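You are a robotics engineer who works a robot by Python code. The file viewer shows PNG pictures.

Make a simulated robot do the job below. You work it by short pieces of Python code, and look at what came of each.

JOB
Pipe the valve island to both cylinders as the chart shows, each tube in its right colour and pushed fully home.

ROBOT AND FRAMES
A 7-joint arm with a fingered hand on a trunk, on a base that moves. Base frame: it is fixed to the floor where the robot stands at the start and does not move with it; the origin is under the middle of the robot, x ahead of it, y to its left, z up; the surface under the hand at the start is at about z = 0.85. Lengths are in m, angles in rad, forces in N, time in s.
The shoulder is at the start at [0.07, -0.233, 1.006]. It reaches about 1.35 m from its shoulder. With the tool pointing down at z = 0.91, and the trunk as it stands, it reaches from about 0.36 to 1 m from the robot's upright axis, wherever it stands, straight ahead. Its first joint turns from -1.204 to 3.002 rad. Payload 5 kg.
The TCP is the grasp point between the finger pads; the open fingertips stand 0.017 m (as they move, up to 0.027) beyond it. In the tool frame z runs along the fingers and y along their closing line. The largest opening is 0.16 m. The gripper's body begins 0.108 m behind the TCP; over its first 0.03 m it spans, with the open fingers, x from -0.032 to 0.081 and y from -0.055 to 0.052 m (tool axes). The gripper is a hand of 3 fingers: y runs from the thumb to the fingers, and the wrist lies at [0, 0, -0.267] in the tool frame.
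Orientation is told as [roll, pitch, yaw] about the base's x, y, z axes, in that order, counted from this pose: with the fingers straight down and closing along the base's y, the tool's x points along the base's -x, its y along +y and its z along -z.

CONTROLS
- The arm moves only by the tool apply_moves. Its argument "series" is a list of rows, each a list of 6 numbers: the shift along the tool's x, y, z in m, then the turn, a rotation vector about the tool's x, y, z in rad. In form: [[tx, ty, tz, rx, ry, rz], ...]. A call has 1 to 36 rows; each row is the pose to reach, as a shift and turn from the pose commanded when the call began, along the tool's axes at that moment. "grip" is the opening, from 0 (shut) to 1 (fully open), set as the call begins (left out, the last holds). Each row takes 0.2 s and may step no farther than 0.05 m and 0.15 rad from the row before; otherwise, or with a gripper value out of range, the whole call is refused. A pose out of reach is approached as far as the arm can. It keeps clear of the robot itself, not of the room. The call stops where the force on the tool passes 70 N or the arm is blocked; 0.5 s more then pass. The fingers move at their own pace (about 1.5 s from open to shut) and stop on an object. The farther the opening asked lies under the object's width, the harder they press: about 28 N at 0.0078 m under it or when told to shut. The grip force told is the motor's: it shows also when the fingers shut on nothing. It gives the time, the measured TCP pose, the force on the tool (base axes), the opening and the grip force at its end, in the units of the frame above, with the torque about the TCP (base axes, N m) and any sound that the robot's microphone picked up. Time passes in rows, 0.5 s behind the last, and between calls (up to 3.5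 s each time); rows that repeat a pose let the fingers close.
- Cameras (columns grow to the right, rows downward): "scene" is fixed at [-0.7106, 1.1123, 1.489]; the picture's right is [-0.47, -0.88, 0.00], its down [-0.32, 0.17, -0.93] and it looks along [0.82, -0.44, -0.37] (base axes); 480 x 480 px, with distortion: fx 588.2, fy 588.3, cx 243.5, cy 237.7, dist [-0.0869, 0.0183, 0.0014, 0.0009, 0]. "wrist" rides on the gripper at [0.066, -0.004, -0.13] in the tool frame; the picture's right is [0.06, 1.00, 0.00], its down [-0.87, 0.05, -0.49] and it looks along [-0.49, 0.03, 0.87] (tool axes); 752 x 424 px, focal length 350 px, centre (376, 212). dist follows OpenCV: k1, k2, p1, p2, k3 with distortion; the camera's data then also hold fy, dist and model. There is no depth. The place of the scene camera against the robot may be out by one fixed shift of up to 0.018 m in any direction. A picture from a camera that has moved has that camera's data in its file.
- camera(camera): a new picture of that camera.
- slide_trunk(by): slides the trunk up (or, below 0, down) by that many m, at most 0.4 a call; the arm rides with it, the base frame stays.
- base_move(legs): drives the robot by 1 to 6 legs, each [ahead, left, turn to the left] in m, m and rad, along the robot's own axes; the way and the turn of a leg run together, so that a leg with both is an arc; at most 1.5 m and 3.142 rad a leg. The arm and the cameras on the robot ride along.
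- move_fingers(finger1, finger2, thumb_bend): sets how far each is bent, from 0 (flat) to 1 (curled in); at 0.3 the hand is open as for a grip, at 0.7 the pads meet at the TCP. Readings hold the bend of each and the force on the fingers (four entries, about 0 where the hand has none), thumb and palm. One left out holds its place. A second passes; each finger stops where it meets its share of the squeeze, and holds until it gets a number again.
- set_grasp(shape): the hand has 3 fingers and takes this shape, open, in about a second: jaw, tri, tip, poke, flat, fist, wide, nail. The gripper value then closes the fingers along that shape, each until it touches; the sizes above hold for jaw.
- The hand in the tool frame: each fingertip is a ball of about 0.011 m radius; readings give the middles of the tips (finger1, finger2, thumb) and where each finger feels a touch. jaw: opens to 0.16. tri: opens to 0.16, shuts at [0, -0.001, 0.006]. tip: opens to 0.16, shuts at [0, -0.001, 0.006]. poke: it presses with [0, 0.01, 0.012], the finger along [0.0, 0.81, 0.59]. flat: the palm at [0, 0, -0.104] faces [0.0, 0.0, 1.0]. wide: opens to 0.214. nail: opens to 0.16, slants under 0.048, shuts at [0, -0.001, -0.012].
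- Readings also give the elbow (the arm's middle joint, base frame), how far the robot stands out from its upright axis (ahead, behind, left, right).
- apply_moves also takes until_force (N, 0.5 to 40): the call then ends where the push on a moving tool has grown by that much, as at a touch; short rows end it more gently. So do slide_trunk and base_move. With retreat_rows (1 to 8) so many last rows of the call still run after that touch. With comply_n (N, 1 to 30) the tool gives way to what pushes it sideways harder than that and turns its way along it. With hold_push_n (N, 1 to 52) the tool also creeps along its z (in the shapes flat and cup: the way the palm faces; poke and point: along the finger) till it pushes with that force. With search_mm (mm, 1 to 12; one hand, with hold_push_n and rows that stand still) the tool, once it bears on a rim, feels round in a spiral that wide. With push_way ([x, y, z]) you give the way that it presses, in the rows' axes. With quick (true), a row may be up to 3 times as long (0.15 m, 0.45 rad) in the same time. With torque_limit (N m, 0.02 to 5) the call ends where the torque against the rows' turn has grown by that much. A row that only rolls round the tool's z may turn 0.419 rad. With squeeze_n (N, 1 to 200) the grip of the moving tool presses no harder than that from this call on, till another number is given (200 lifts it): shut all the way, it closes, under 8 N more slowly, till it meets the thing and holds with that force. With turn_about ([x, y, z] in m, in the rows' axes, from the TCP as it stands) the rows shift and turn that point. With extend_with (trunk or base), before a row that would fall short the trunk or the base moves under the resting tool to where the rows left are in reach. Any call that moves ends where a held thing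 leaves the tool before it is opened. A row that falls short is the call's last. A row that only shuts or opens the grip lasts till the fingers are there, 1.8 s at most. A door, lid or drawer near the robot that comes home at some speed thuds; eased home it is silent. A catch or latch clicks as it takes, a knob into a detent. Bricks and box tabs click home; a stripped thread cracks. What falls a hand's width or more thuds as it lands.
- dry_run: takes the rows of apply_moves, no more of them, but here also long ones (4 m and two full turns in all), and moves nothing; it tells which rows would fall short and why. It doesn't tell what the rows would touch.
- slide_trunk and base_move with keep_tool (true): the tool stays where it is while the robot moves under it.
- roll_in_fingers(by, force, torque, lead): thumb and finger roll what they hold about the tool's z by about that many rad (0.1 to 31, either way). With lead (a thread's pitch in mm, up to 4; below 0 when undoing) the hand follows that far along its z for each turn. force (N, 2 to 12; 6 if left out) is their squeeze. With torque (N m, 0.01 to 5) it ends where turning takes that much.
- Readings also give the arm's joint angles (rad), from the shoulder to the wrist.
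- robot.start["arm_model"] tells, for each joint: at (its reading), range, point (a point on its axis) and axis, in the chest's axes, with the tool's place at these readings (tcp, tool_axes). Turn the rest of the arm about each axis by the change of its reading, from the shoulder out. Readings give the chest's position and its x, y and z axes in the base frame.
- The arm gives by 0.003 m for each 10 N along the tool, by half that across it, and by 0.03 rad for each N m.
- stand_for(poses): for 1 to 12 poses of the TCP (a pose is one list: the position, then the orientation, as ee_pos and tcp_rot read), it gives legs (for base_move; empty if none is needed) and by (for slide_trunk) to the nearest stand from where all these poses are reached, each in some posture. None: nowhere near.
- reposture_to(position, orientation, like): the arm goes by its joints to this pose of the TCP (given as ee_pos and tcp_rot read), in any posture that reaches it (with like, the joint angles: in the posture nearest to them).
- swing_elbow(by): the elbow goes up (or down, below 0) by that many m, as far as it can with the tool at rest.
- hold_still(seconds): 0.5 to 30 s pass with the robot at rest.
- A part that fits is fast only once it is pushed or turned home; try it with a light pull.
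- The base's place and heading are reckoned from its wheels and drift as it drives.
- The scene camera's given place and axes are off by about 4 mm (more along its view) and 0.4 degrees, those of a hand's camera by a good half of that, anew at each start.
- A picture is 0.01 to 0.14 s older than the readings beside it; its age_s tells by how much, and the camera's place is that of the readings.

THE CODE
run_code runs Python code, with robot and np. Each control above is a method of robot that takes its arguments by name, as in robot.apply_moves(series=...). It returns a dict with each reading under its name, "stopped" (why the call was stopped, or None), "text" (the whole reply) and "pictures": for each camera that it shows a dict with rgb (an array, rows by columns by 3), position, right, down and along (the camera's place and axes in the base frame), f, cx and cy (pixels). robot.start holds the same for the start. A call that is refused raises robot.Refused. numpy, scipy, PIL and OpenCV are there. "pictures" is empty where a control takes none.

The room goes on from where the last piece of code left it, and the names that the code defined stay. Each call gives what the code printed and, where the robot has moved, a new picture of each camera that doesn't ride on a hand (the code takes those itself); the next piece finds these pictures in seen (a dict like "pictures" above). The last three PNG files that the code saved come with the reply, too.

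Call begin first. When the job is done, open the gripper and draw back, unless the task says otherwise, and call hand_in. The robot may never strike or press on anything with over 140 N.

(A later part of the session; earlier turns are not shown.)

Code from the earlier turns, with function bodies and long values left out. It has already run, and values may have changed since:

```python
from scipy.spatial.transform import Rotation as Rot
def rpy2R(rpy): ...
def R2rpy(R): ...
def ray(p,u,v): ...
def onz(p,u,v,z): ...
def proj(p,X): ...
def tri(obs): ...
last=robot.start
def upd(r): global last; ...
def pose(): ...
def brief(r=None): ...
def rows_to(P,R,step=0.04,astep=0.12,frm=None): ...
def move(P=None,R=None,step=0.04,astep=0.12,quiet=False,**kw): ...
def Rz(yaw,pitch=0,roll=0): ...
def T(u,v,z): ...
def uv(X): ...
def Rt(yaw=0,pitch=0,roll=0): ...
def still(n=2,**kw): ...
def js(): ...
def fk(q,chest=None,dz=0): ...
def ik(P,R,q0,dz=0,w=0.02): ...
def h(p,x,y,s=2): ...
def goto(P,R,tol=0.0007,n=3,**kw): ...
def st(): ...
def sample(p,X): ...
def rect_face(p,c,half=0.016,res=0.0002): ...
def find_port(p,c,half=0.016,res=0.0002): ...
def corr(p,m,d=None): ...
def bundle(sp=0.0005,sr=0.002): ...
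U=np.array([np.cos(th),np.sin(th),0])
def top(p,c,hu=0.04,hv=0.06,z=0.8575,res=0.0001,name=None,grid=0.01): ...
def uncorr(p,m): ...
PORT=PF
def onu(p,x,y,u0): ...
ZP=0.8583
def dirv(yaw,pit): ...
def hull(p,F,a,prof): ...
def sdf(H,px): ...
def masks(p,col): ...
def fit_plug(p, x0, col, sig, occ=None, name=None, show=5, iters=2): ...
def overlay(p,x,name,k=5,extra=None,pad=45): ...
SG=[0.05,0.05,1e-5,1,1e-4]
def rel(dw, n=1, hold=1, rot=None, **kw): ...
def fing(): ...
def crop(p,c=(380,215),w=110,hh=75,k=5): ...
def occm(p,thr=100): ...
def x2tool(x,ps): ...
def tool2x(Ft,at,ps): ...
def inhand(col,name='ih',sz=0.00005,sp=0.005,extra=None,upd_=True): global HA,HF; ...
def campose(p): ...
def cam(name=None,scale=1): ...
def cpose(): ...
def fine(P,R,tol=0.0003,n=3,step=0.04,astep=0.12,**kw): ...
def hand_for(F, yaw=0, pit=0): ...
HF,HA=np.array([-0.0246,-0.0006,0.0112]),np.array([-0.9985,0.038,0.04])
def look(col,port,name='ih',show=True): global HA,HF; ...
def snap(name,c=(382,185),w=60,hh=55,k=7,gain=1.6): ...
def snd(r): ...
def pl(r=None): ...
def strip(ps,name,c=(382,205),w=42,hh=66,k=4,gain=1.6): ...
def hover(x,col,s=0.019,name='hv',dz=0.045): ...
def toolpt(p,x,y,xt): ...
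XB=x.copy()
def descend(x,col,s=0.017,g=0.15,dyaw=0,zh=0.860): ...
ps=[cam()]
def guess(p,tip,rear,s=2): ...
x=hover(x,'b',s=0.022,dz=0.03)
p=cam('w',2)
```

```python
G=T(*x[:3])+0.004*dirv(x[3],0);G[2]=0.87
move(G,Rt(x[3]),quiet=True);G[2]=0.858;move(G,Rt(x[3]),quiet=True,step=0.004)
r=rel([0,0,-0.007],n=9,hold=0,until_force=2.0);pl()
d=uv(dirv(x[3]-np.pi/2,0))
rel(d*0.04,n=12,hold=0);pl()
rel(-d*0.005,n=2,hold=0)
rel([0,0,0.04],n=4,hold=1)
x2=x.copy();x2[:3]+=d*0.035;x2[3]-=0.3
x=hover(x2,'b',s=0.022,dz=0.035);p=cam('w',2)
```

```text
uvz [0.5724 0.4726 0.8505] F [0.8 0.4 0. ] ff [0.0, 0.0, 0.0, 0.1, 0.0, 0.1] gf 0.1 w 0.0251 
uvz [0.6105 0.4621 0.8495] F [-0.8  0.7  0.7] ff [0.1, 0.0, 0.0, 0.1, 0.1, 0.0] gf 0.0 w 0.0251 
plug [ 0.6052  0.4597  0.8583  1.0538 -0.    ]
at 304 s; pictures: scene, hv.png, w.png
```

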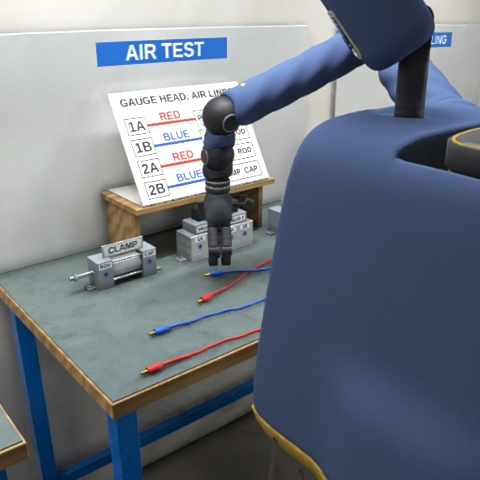

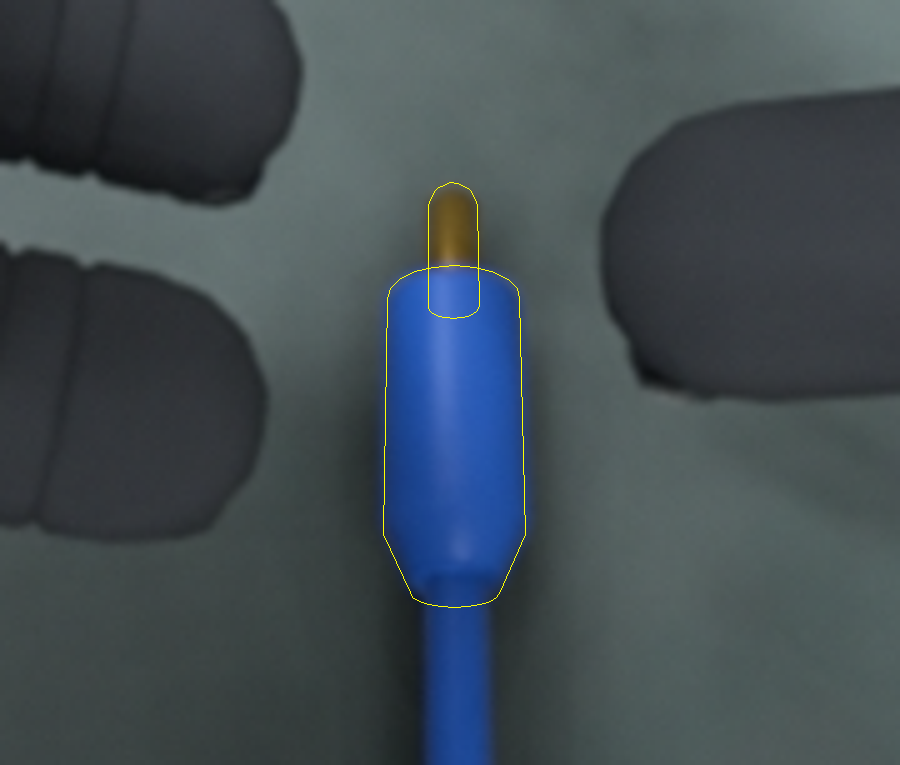

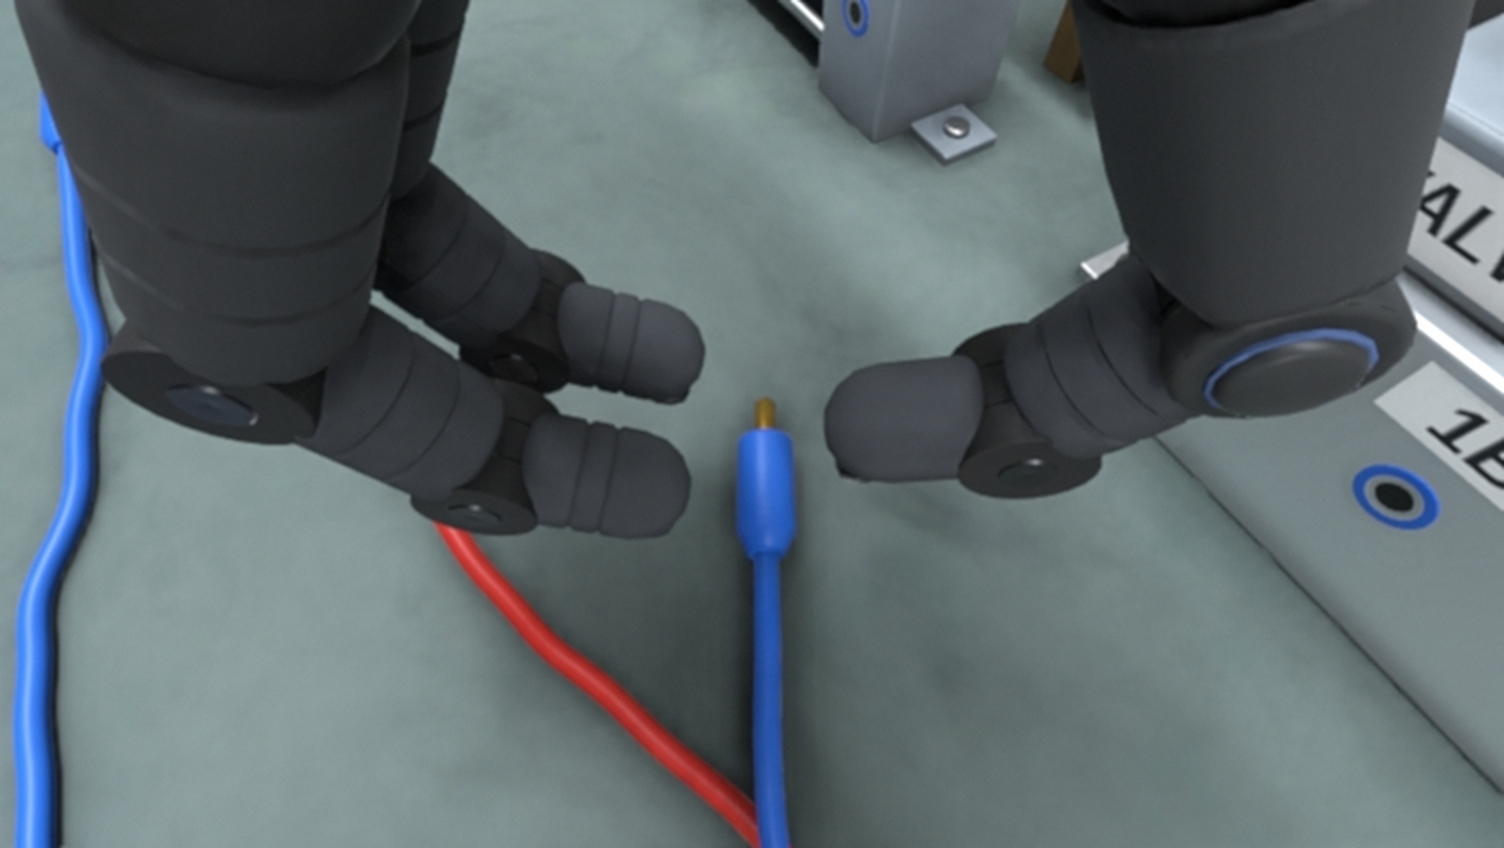

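```python
def grab(x,col,s=0.022,dyaw=0.1):
    global HF,HA
    x=descend(x,col,s=s,dyaw=dyaw,zh=0.857)
    ps=[cam()]
    r=still(8,grip=0.0,squeeze_n=5,hold_push_n=3);pl();fing();ps.append(cam('gr',0))
    p=ps[-1];x=fit_plug(p,x,col,SG,occ=occm(p,90));HF,HA=x2tool(x,p['pose']);print('on bench',HF*1000,HA)
    rel([0,0,0.008],n=1,hold=2);ps.append(cam())
    r=still(10,grip=0.0,squeeze_n=28);pl();fing();print(last.get('touch'));ps.append(cam())
    strip(ps,'strip',c=(382,195),w=52,hh=75,k=4,gain=1.2)
    HF[2]=-0.0093
    return inhand(col,'ih',1e-5,1e-4)
x=grab(x,'b')
```

```text
corr [ 0.552   1.8225  0.3014 -0.6531 -4.7943 -2.7497]
corr [ 0.9774 -0.1002 -1.343  -2.7059  3.803  -3.4187]
uvz [0.5934 0.4412 0.8492] F [-0.4  0.5  1.8] ff [0.0, 1.6, 0.1, 0.0, 1.1, 0.0] gf 0.2 w 0.0242 
tool F [-22.8717  -2.5032  -8.8664]
uvz [0.5933 0.4413 0.849 ] F [-0.7  0.3  3. ] ff [2.7, 2.3, 0.0, 0.0, 5.8, 0.1] gf 5.1 w 0.0066 
tips [[0.0149, 0.009, -0.0115], [-0.0148, 0.0134, -0.0117], [0.0007, -0.0184, -0.0132]] ff [2.7, 2.3, 0.0, 0.0, 5.8, 0.1] bend [0.75, 0.73, 0.57] w 0.0066 gf 5.1
on bench [-22.4727  -1.3111  -9.1662] [-0.9989  0.0464 -0.0009]
uvz [0.5936 0.4402 0.8567] F [-0.5 -0.1  0.1] ff [6.2, 8.7, 0.1, 0.0, 17.2, 0.0] gf 20.0 w 0.0028 
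tips [[0.0147, 0.0081, -0.0111], [-0.0149, 0.0129, -0.0125], [-0.0007, -0.0159, -0.0131]] ff [6.2, 8.7, 0.1, 0.0, 17.2, 0.0] bend [0.75, 0.73, 0.59] w 0.0028 gf 20.0
[[0.0088, 0.0041, -0.0104], [-0.0144, 0.005, -0.0096], [0.0002, -0.0079, -0.0106]]
plug x [0.6043 0.4591 0.8668 1.079  0.0012] | tool F [-22.2554  -2.4888  -9.3017] yaw -0.077 pitch 0.001
at 317 s; pictures: scene, dn.png, strip.png, ih.png
```

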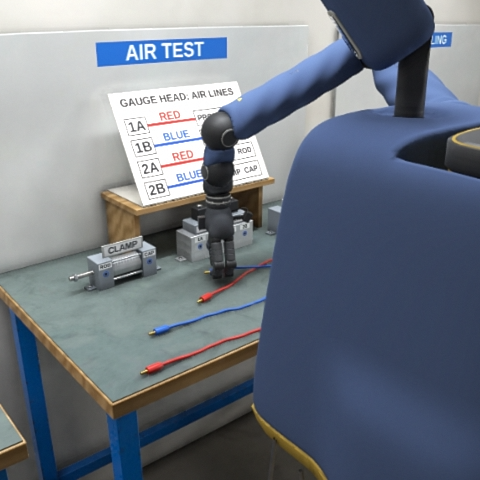

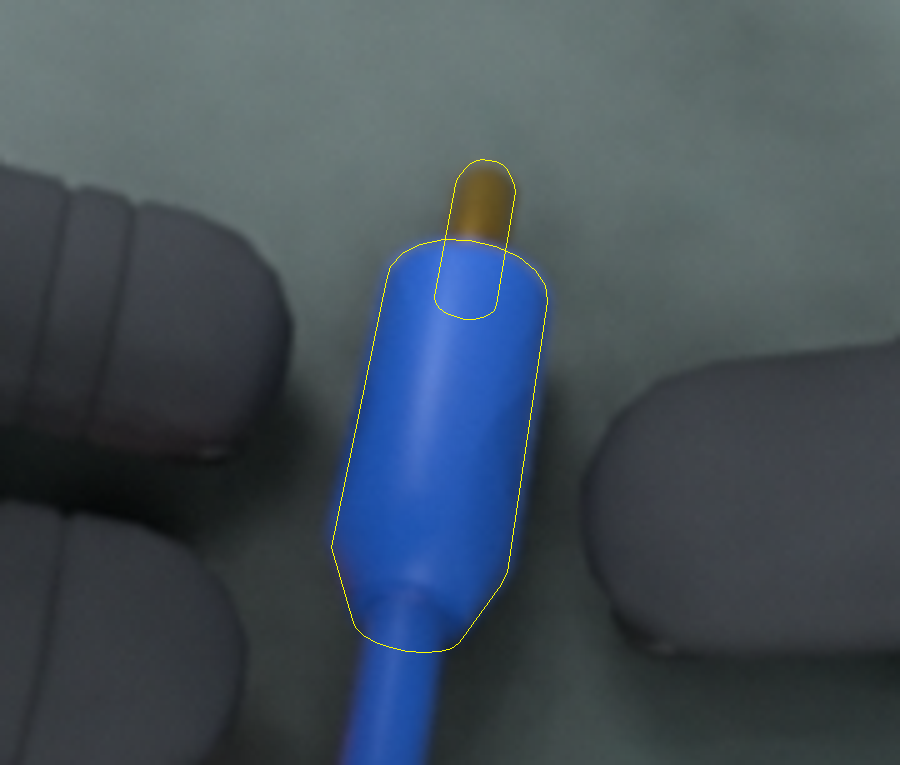

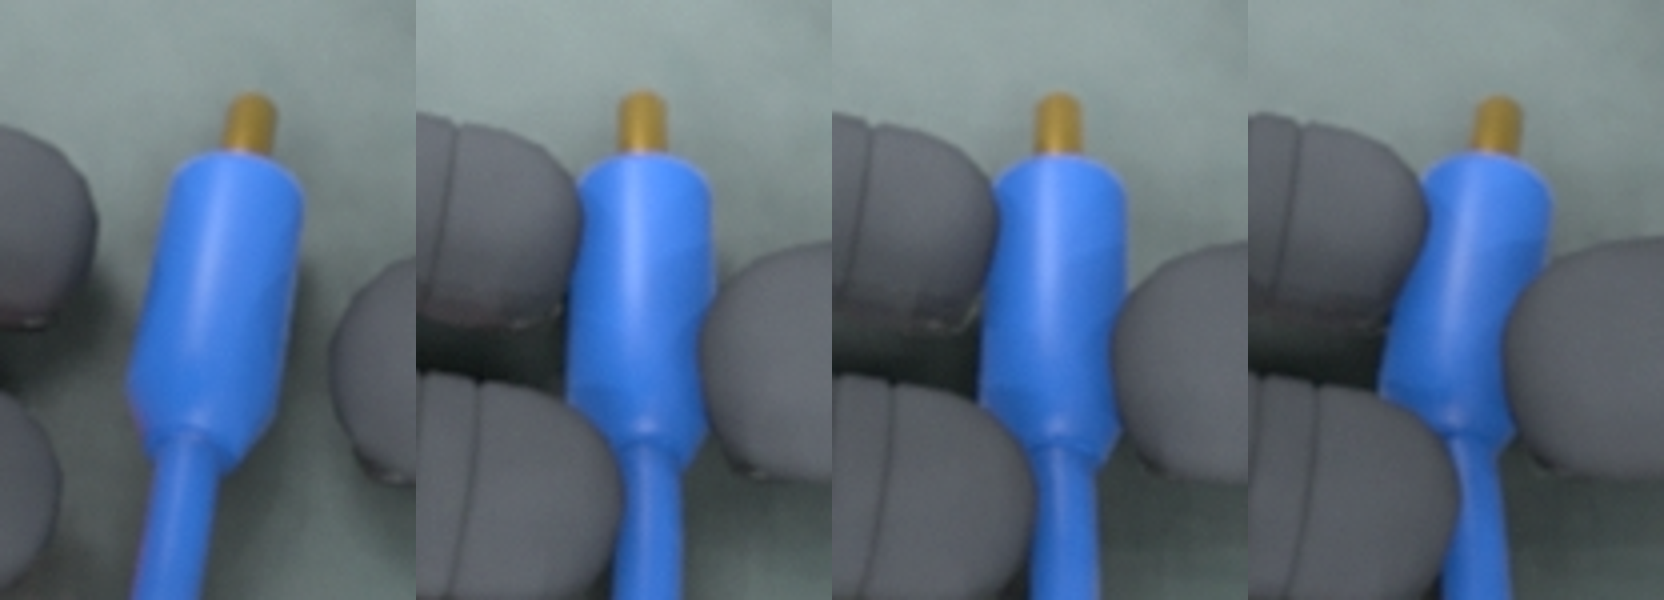

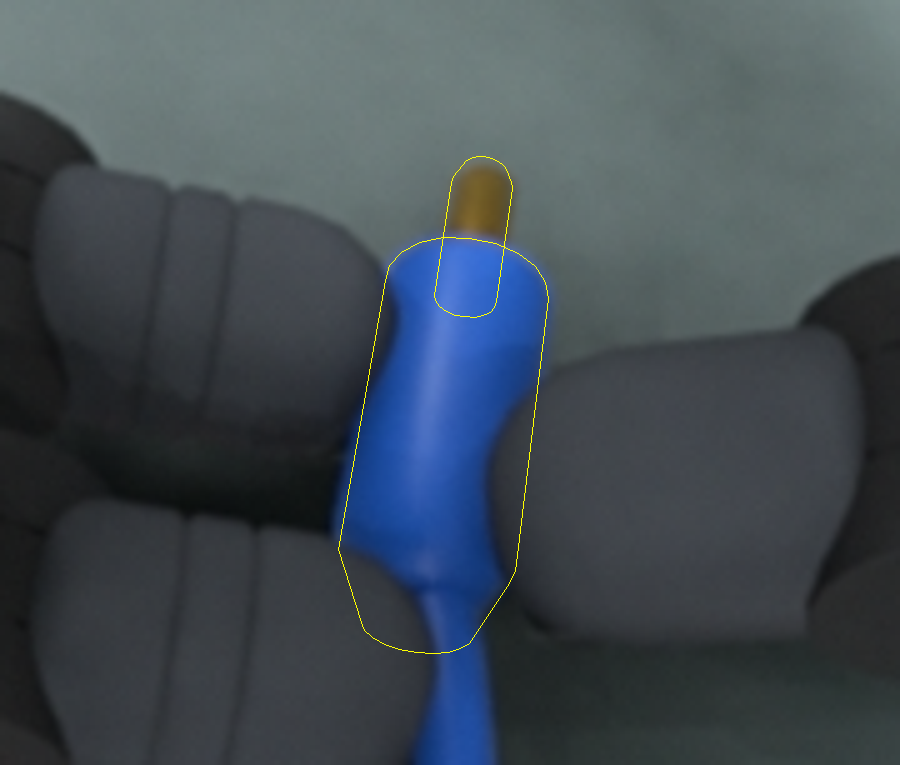

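```python
def hand_for(F,roll=0,yaw=0,pit=0):
    hy=np.arctan2(HA[1],-HA[0]);hp=-np.arcsin(HA[2])
    R=Rot.from_rotvec(U*roll).as_matrix()@Rt(yaw-hy,-(pit-hp))
    return T(*F)-R@HF,R
def offs(port,name=None,verbose=True):
    p=cam('off',0);P,R=p['pose']
    f=find_port(p,PORT[port],half=0.012)
    o,d=ray(p,*f[0])
    # camera range along the port's ray from both pose readings
    o2=o+(pose()[0]-P)*0.5
    rng_=(T(*PORT[port])-o2)@d
    c=o+d*rng_
    tip=P+R@(HF+0.014*HA);e=uv(tip-c);a=uv(R@HA)
    if verbose: print('q %.2f'%f[1],'tip-port mm',np.round(e*1000,1),'axis',np.round(a,3))
    return e,p,c
def to_port(port,roll=0,via=None,gap=0.004,yaw=0):
    P,R=hand_for(PORT[port]-[0.014+0.025,0,0],roll,yaw)
    if via is not None: move(*via,step=0.015,astep=0.08,quiet=True)
    r=move(P-0.015*U,R,step=0.015,astep=0.08,quiet=True)
    if 'out of reach' in r['text']: print(r['text']);return
    still(2);fine(P,R,n=1);pl()
    for g in [0.012,gap,gap]:
        e,p,c=offs(port)
        rel([-g-e[0],-e[1],-e[2]],n=4,hold=2)
    e,p,c=offs(port);pl()
    overlay(p,tool2x(HF,HA,p['pose']),'al',6,[c],pad=35)
rel([0,0,0.03],n=3,hold=0)
to_port('B1')
```

```text
uvz [0.641  0.3718 0.8806] F [-0.6  0.2  0.4] ff [5.5, 9.1, 0.0, 0.1, 19.6, 0.0] gf 19.4 w 0.0022 
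q 0.90 tip-port mm [-25.4  -0.2   0.3] axis [1.    0.003 0.   ]
q 0.88 tip-port mm [-12.5  -0.1   0.2] axis [1.    0.002 0.   ]
q 0.85 tip-port mm [-5.2  0.5 -1. ] axis [ 1.     0.003 -0.   ]
q 0.85 tip-port mm [-3.2  0.1 -0.5] axis [1.    0.003 0.002]
uvz [0.6636 0.3712 0.8797] F [-0.3  0.3  0. ] ff [3.4, 9.5, 0.1, 0.0, 18.5, 0.0] gf 19.8 w 0.0019
at 330 s; pictures: scene, al.png
```

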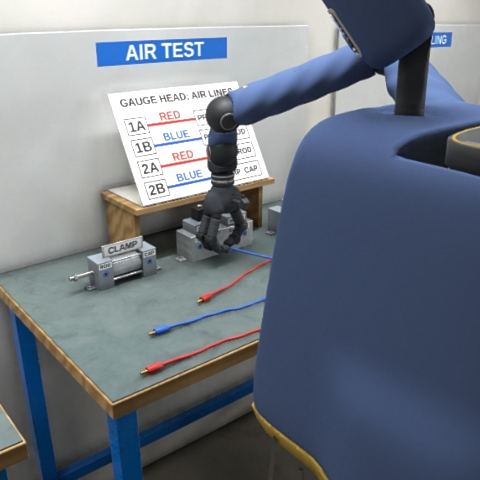

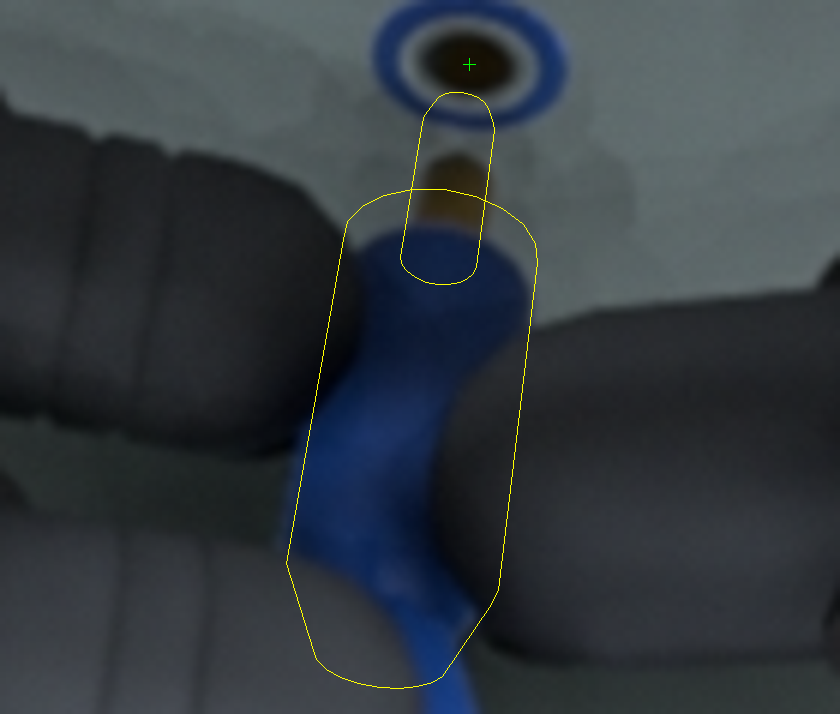

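```python
fing();print(last.get('touch'))
a=cam()
rel([-0.025,0.0,-0.012],n=4,hold=0)
move(T(0.60,0.43,0.862),Rt(1.0),step=0.02,astep=0.15,quiet=True);pl();b=cam()
r=rel([0,0,-0.012],n=8,hold=0,until_force=2.0);pl();c=cam()
still(5,grip=0.15);d=cam()
rel([0,0,0.035],n=3,hold=1)
strip([a,b,c,d],'strip',c=(382,195),w=52,hh=75,k=4,gain=1.2)
p=cam('w',2)
```

```text
tips [[0.0147, 0.0074, -0.0111], [-0.0158, 0.0126, -0.0115], [-0.0002, -0.014, -0.0144]] ff [3.4, 9.5, 0.1, 0.0, 18.5, 0.0] bend [0.75, 0.73, 0.87] w 0.0019 gf 19.8
[[0.0066, 0.0049, -0.0088], [-0.0117, 0.0053, -0.0041], [-0.0023, -0.0069, -0.0079]]
uvz [0.6003 0.4317 0.8609] F [ 0.1 -0.2  0.3] ff [3.6, 11.4, 0.0, 0.0, 21.8, 0.0] gf 21.0 w 0.0 
uvz [0.5994 0.4321 0.8553] F [-0.8  0.4  0.2] ff [3.6, 13.2, 0.0, 0.1, 24.3, 0.0] gf 24.0 w 0.0 stopped in row 6: the force on the tool changed by as much as was asked; the commanded pose now lies on the row's line, as far along as the tool got
at 343 s; pictures: scene, strip.png, w.png
```

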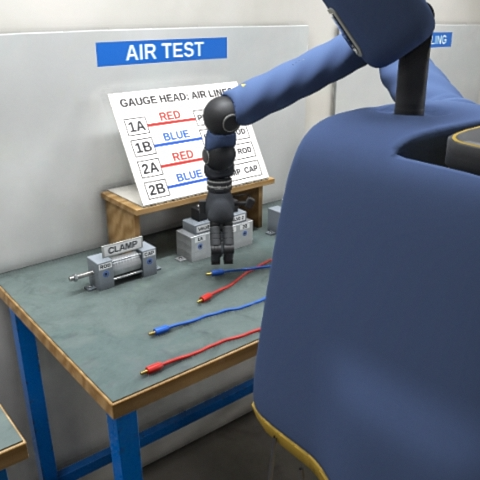

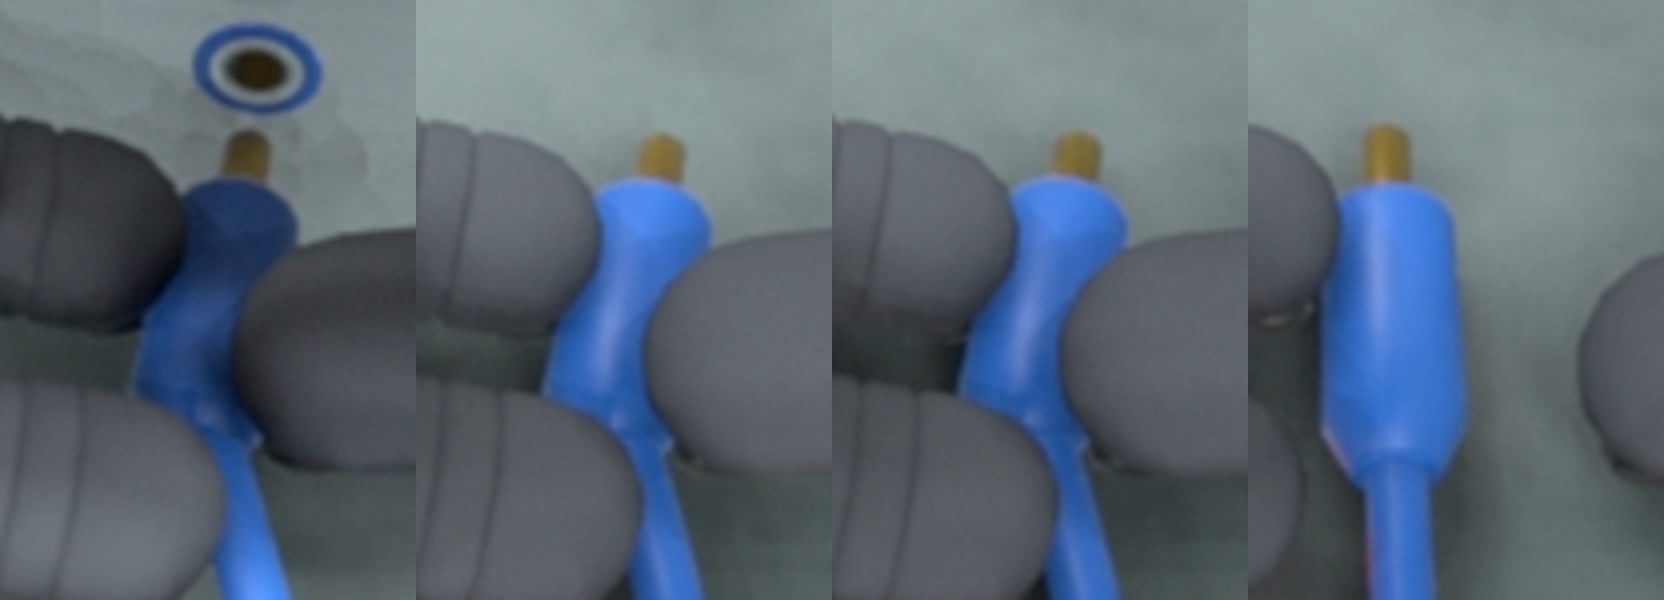

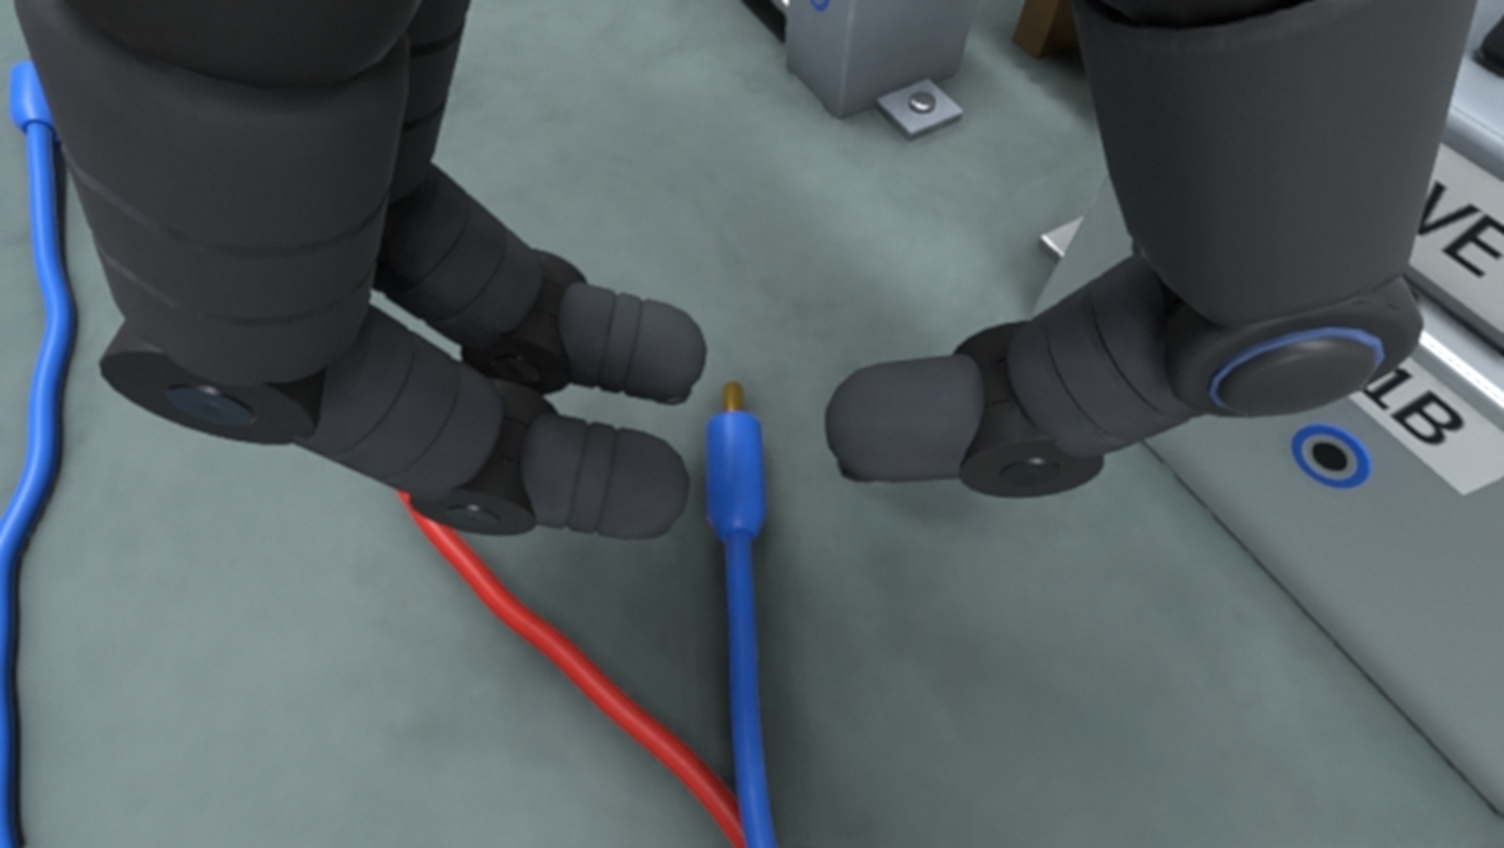

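```python
def grab(x,col,s=0.017,dyaw=0.03,sq=12):
    global HF,HA
    x=descend(x,col,s=s,dyaw=dyaw,zh=0.857)
    ps=[cam()]
    r=still(7,grip=0.0,squeeze_n=5,hold_push_n=3);pl();ps.append(cam('gr',0))
    p=ps[-1];x=fit_plug(p,x,col,SG,occ=occm(p,90));HF,HA=x2tool(x,p['pose']);print('on bench',HF*1000,HA)
    r=still(4,grip=0.0,squeeze_n=sq);ps.append(cam())
    rel([0,0,0.008],n=1,hold=2);pl();fing();print(last.get('touch'));ps.append(cam())
    strip(ps,'strip',c=(382,195),w=52,hh=75,k=4,gain=1.2)
    HF[2]=-0.009
    return inhand(col,'ih',1e-5,1e-4)
x=guess(p,(733,382),(738,538));x=fit_plug(p,x,'b',SG,occ=occm(p,80));print(x)
x=grab(x,'b')
rel([0,0,0.03],n=3,hold=0)
to_port('B1')
```

```text
[ 0.6052  0.4546  0.8583  1.1049 -0.    ]
corr [0.3409 0.5937 1.9784 1.3062 3.8234 2.5486]
corr [ 0.8328  0.2067 -1.1899 -4.1775 -6.0173 -5.9434]
uvz [0.5976 0.4382 0.8488] F [0.1 0.1 1.4] ff [0.1, 1.3, 0.0, 0.0, 0.0, 0.0] gf 0.1 w 0.0241 
tool F [-17.4696  -0.7006 -10.6195]
uvz [0.5976 0.4388 0.848 ] F [-0.7  0.4  3. ] ff [1.4, 3.7, 0.1, 0.0, 5.3, 0.0] gf 5.0 w 0.0103 
on bench [-18.5297  -2.4787  -9.7299] [-0.9948 -0.1015 -0.002 ]
uvz [0.5961 0.4385 0.8556] F [-0.5 -0.5  0.2] ff [3.6, 5.4, 0.1, 0.0, 9.2, 0.0] gf 11.6 w 0.008 
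tips [[0.0149, 0.0135, -0.0126], [-0.0153, 0.0141, -0.0115], [-0.0005, -0.0169, -0.0141]] ff [3.6, 5.4, 0.1, 0.0, 9.2, 0.0] bend [0.73, 0.73, 0.58] w 0.008 gf 11.6
[[0.0124, 0.0052, -0.0112], [-0.0141, 0.0052, -0.0106], [-0.0008, -0.0082, -0.011]]
plug x [ 0.607   0.455   0.8645  1.0405 -0.0013] | tool F [-18.6455  -2.0998  -8.9997] yaw -0.095 pitch 0.002
uvz [0.6458 0.3704 0.8827] F [ 0.6 -0.3 -0.3] ff [3.8, 5.4, 0.0, 0.0, 9.2, 0.0] gf 12.2 w 0.0075 
q 0.91 tip-port mm [-24.4   0.1   2. ] axis [1.    0.002 0.005]
q 0.86 tip-port mm [-12.    0.   -0.3] axis [1.    0.002 0.004]
q 0.79 tip-port mm [-3.5  0.3 -1. ] axis [1.    0.    0.005]
q 0.77 tip-port mm [-3.7 -0.3  0.1] axis [1.    0.002 0.003]
uvz [0.6666 0.3714 0.8805] F [-0.5 -0.3 -0.3] ff [3.7, 5.4, 0.0, 0.0, 9.2, 0.1] gf 11.8 w 0.0075
at 364 s; pictures: scene, strip.png, ih.png, al.png
```

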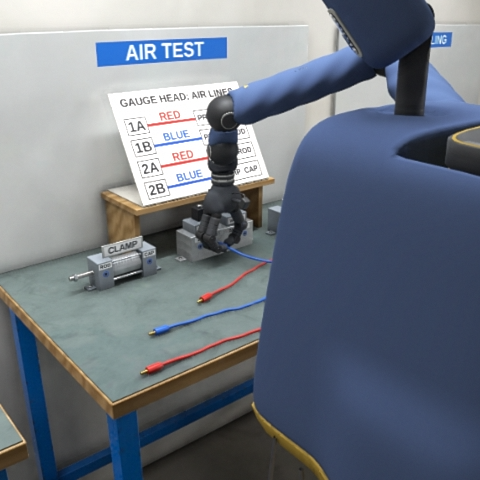

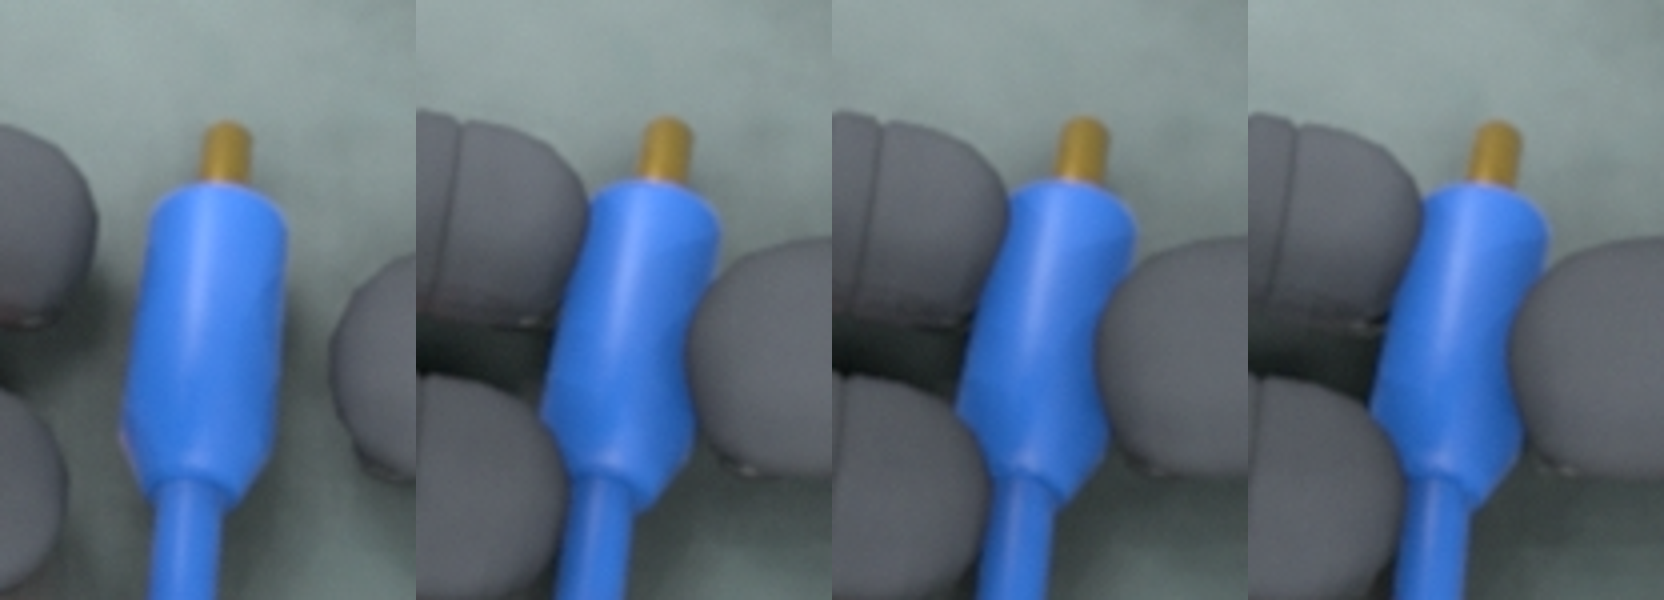

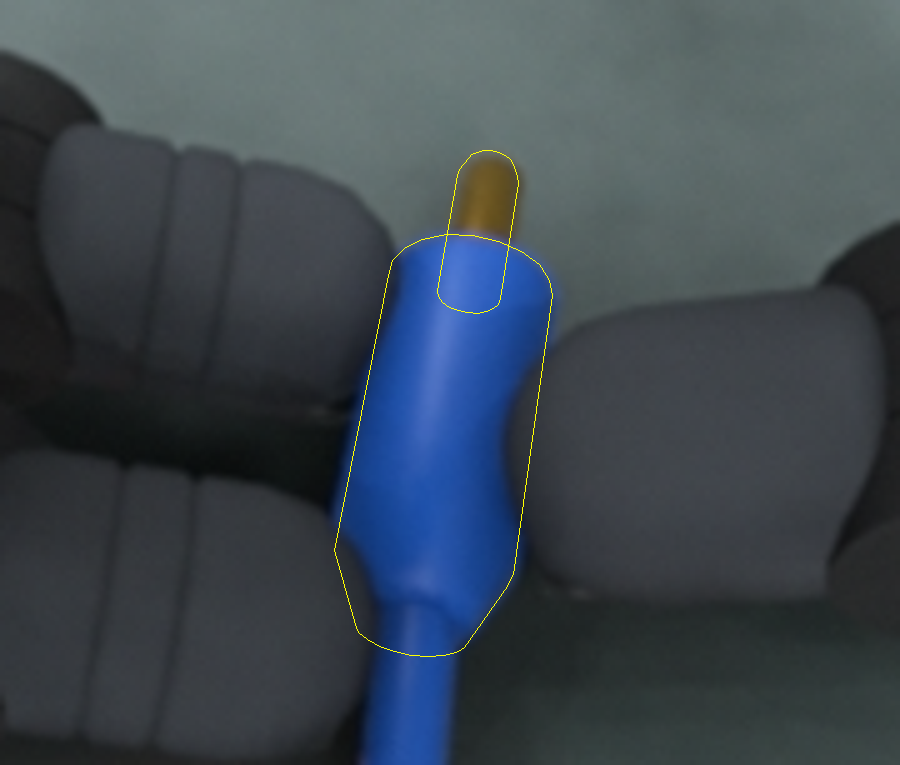

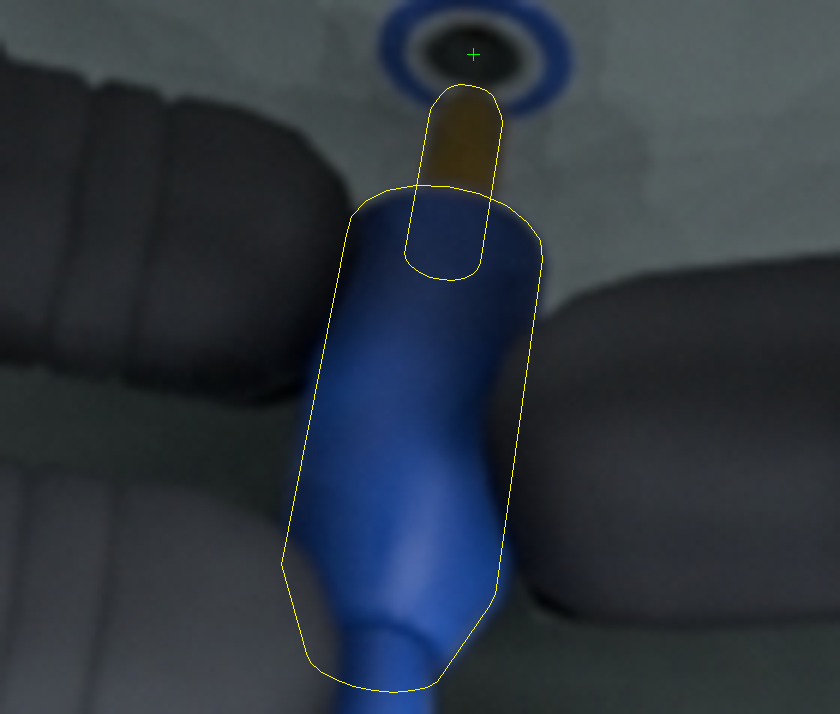

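```python
C=dict(c=(382,185),w=52,hh=70,k=4,gain=1.7)
rel([0,0,0.0006],hold=1);ps=[cam()]
r=rel([0.009,0,0],n=14,hold=0,until_force=3);still(3);pl();ps.append(cam());offs('B1')
for i in range(2):
    r=rel([0.0015,0,0],n=2,hold=3);pl();ps.append(cam())
strip(ps,'strip',**C)
```

```text
uvz [0.6743 0.371  0.8802] F [-2.3  1.   0.6] ff [3.8, 6.1, 0.0, 0.0, 9.2, 0.1] gf 12.0 w 0.0074 
q 0.55 tip-port mm [ 4.2 -0.2  0.6] axis [1.    0.001 0.006]
uvz [0.6757 0.3707 0.8812] F [-4.2  1.2  1.2] ff [3.9, 6.6, 0.0, 0.1, 9.2, 0.0] gf 11.9 w 0.0074 
uvz [0.677  0.3696 0.8822] F [-2.8  2.   0.1] ff [3.9, 6.8, 0.0, 0.0, 8.5, 0.0] gf 11.8 w 0.0073
at 371 s; pictures: scene, strip.png
```

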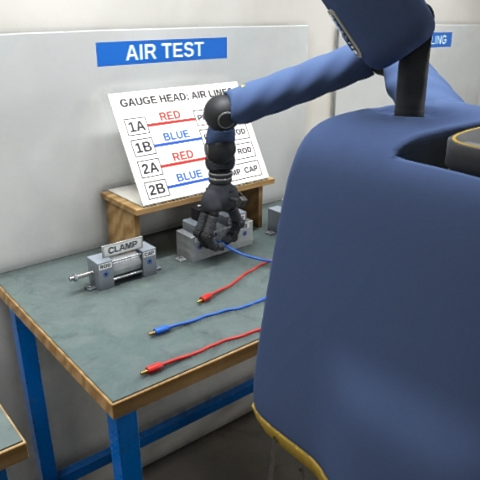

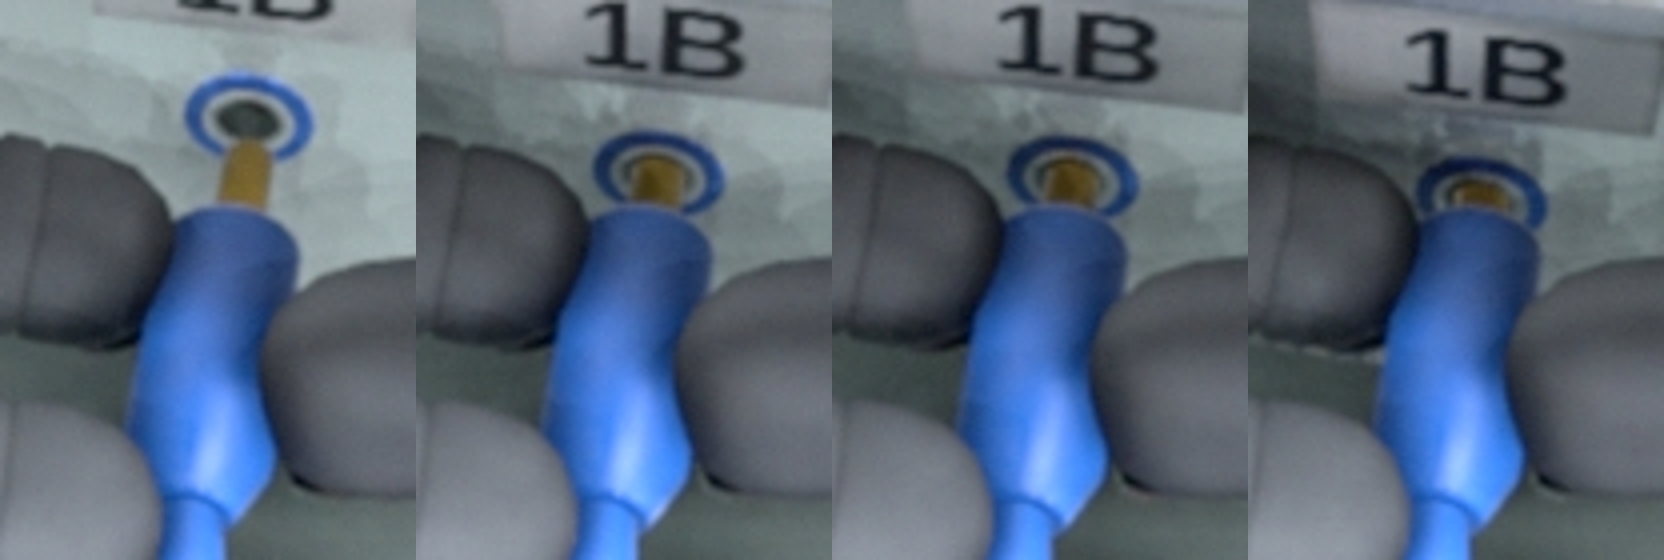

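```python
ps=[]
for i in range(4):
    F=uv(last.get('mean force',last['wrist_force']))
    r=rel([0.0013,np.clip(F[1]*0.0002,-0.0005,0.0005),np.clip(F[2]*0.0002,-0.0005,0.0005)],n=2,hold=3);pl();print('   ',last.get('touch'));ps.append(cam())
    if uv(last['mean force'])[0]<-12: break
strip(ps,'strip',**C)
```

```text
uvz [0.6772 0.3705 0.8819] F [-3.1  0.6  0. ] ff [4.1, 5.6, 0.0, 0.1, 9.4, 0.1] gf 11.7 w 0.0074 
    [[0.012, 0.0056, -0.0112], [-0.0131, 0.0058, -0.0111], [-0.001, -0.008, -0.0116]]
uvz [0.6778 0.3705 0.8823] F [-5.1  0.5 -0.2] ff [4.3, 5.9, 0.0, 0.1, 8.9, 0.0] gf 11.9 w 0.0073 
    [[0.012, 0.0067, -0.0112], [-0.0148, 0.0058, -0.0115], [-0.0013, -0.0085, -0.0116]]
uvz [0.6782 0.3715 0.8806] F [-7.6  0.  -0.1] ff [4.6, 5.9, 0.0, 0.0, 9.4, 0.0] gf 12.3 w 0.0074 
    [[0.0118, 0.006, -0.011], [-0.0143, 0.0068, -0.0114], [-0.0014, -0.0073, -0.011]]
uvz [0.6819 0.3711 0.8799] F [-11.7  -0.3   1. ] ff [4.8, 8.2, 0.1, 0.0, 10.2, 0.0] gf 11.9 w 0.0074 
    [[0.0116, 0.0059, -0.0103], [-0.0173, 0.0086, -0.011], [-0.0014, -0.0083, -0.0108]]
at 375 s; pictures: scene, strip.png
```

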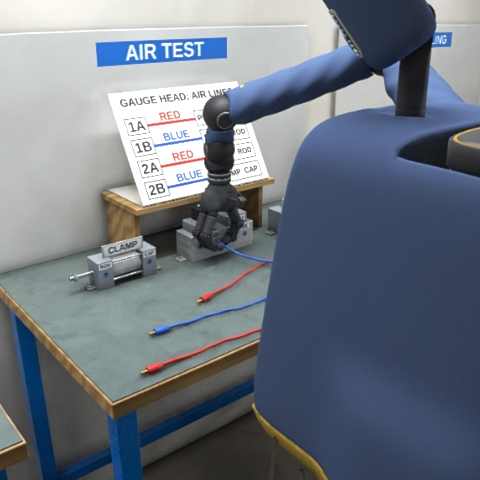

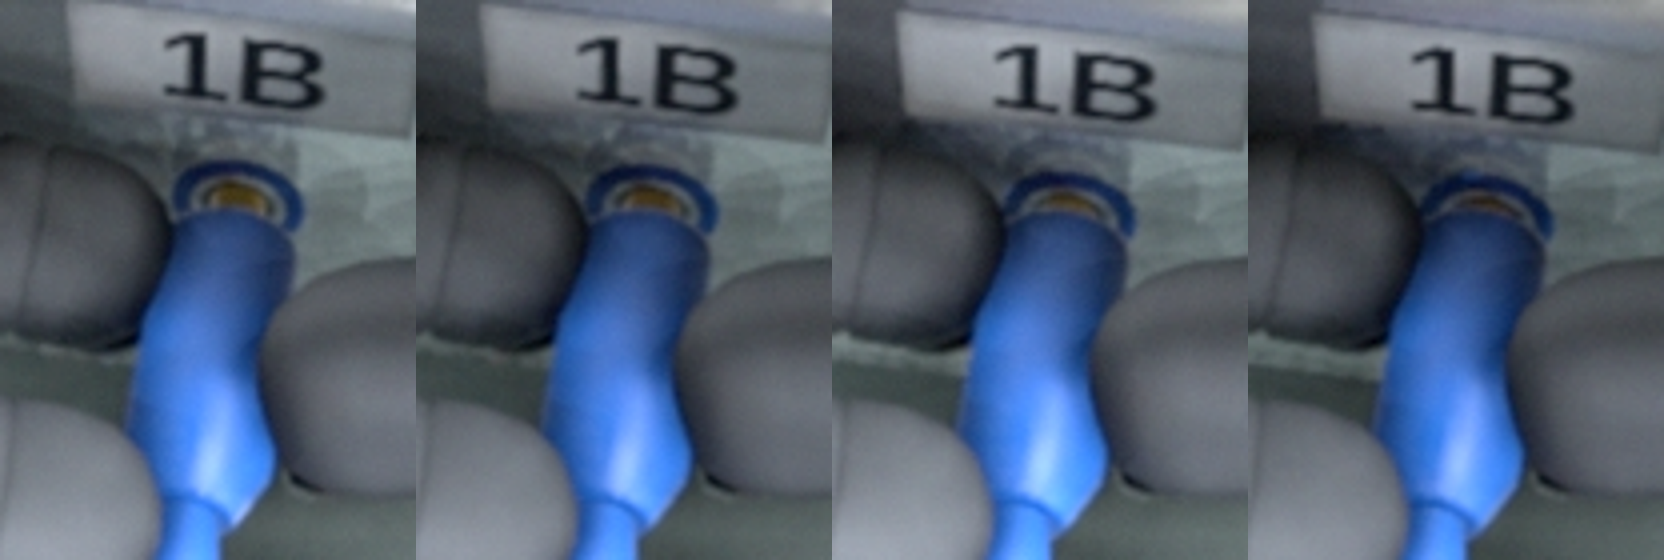

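```python
ps=[]
rel([-0.002,0,0],n=2,hold=3);pl();ps.append(cam())
still(5,grip=0.13);pl();fing();ps.append(cam())
rel([-0.0045,0,-0.0015],n=3,hold=3);pl();p=cam('rg',0);ps.append(p)
strip(ps,'strip',**C)
x=fit_plug(p,[0.699,0.3705,0.8896,0,0],'b',[0.01,0.01,1e-5,1,1e-4],occ=occm(p,70),name='rg');print(x,x2tool(x,p['pose']))
```

```text
uvz [0.6816 0.3711 0.8801] F [-5.6 -0.7  0.4] ff [4.1, 7.2, 0.0, 0.1, 9.7, 0.0] gf 12.6 w 0.0074 
uvz [0.6793 0.3703 0.881 ] F [-0.9 -0.1 -0.2] ff [0.0, 0.5, 0.0, 0.0, 0.0, 0.0] gf 0.2 w 0.0214 
tips [[0.0154, 0.0209, -0.0117], [-0.0149, 0.0201, -0.0116], [-0.0003, -0.0229, -0.0136]] ff [0.0, 0.5, 0.0, 0.0, 0.0, 0.0] bend [0.7, 0.7, 0.55] w 0.0214 gf 0.2
uvz [0.6758 0.3701 0.8798] F [-0.  -0.3  0.3] ff [0.1, 0.0, 0.0, 0.1, 0.1, 0.0] gf 0.0 w 0.0213 
[ 0.698   0.3712  0.8896  0.0364 -0.    ] (array([-0.0221, -0.0024, -0.0097]), array([-0.9982, -0.0596,  0.0013]))
at 381 s; pictures: scene, strip.png, rg.png
```

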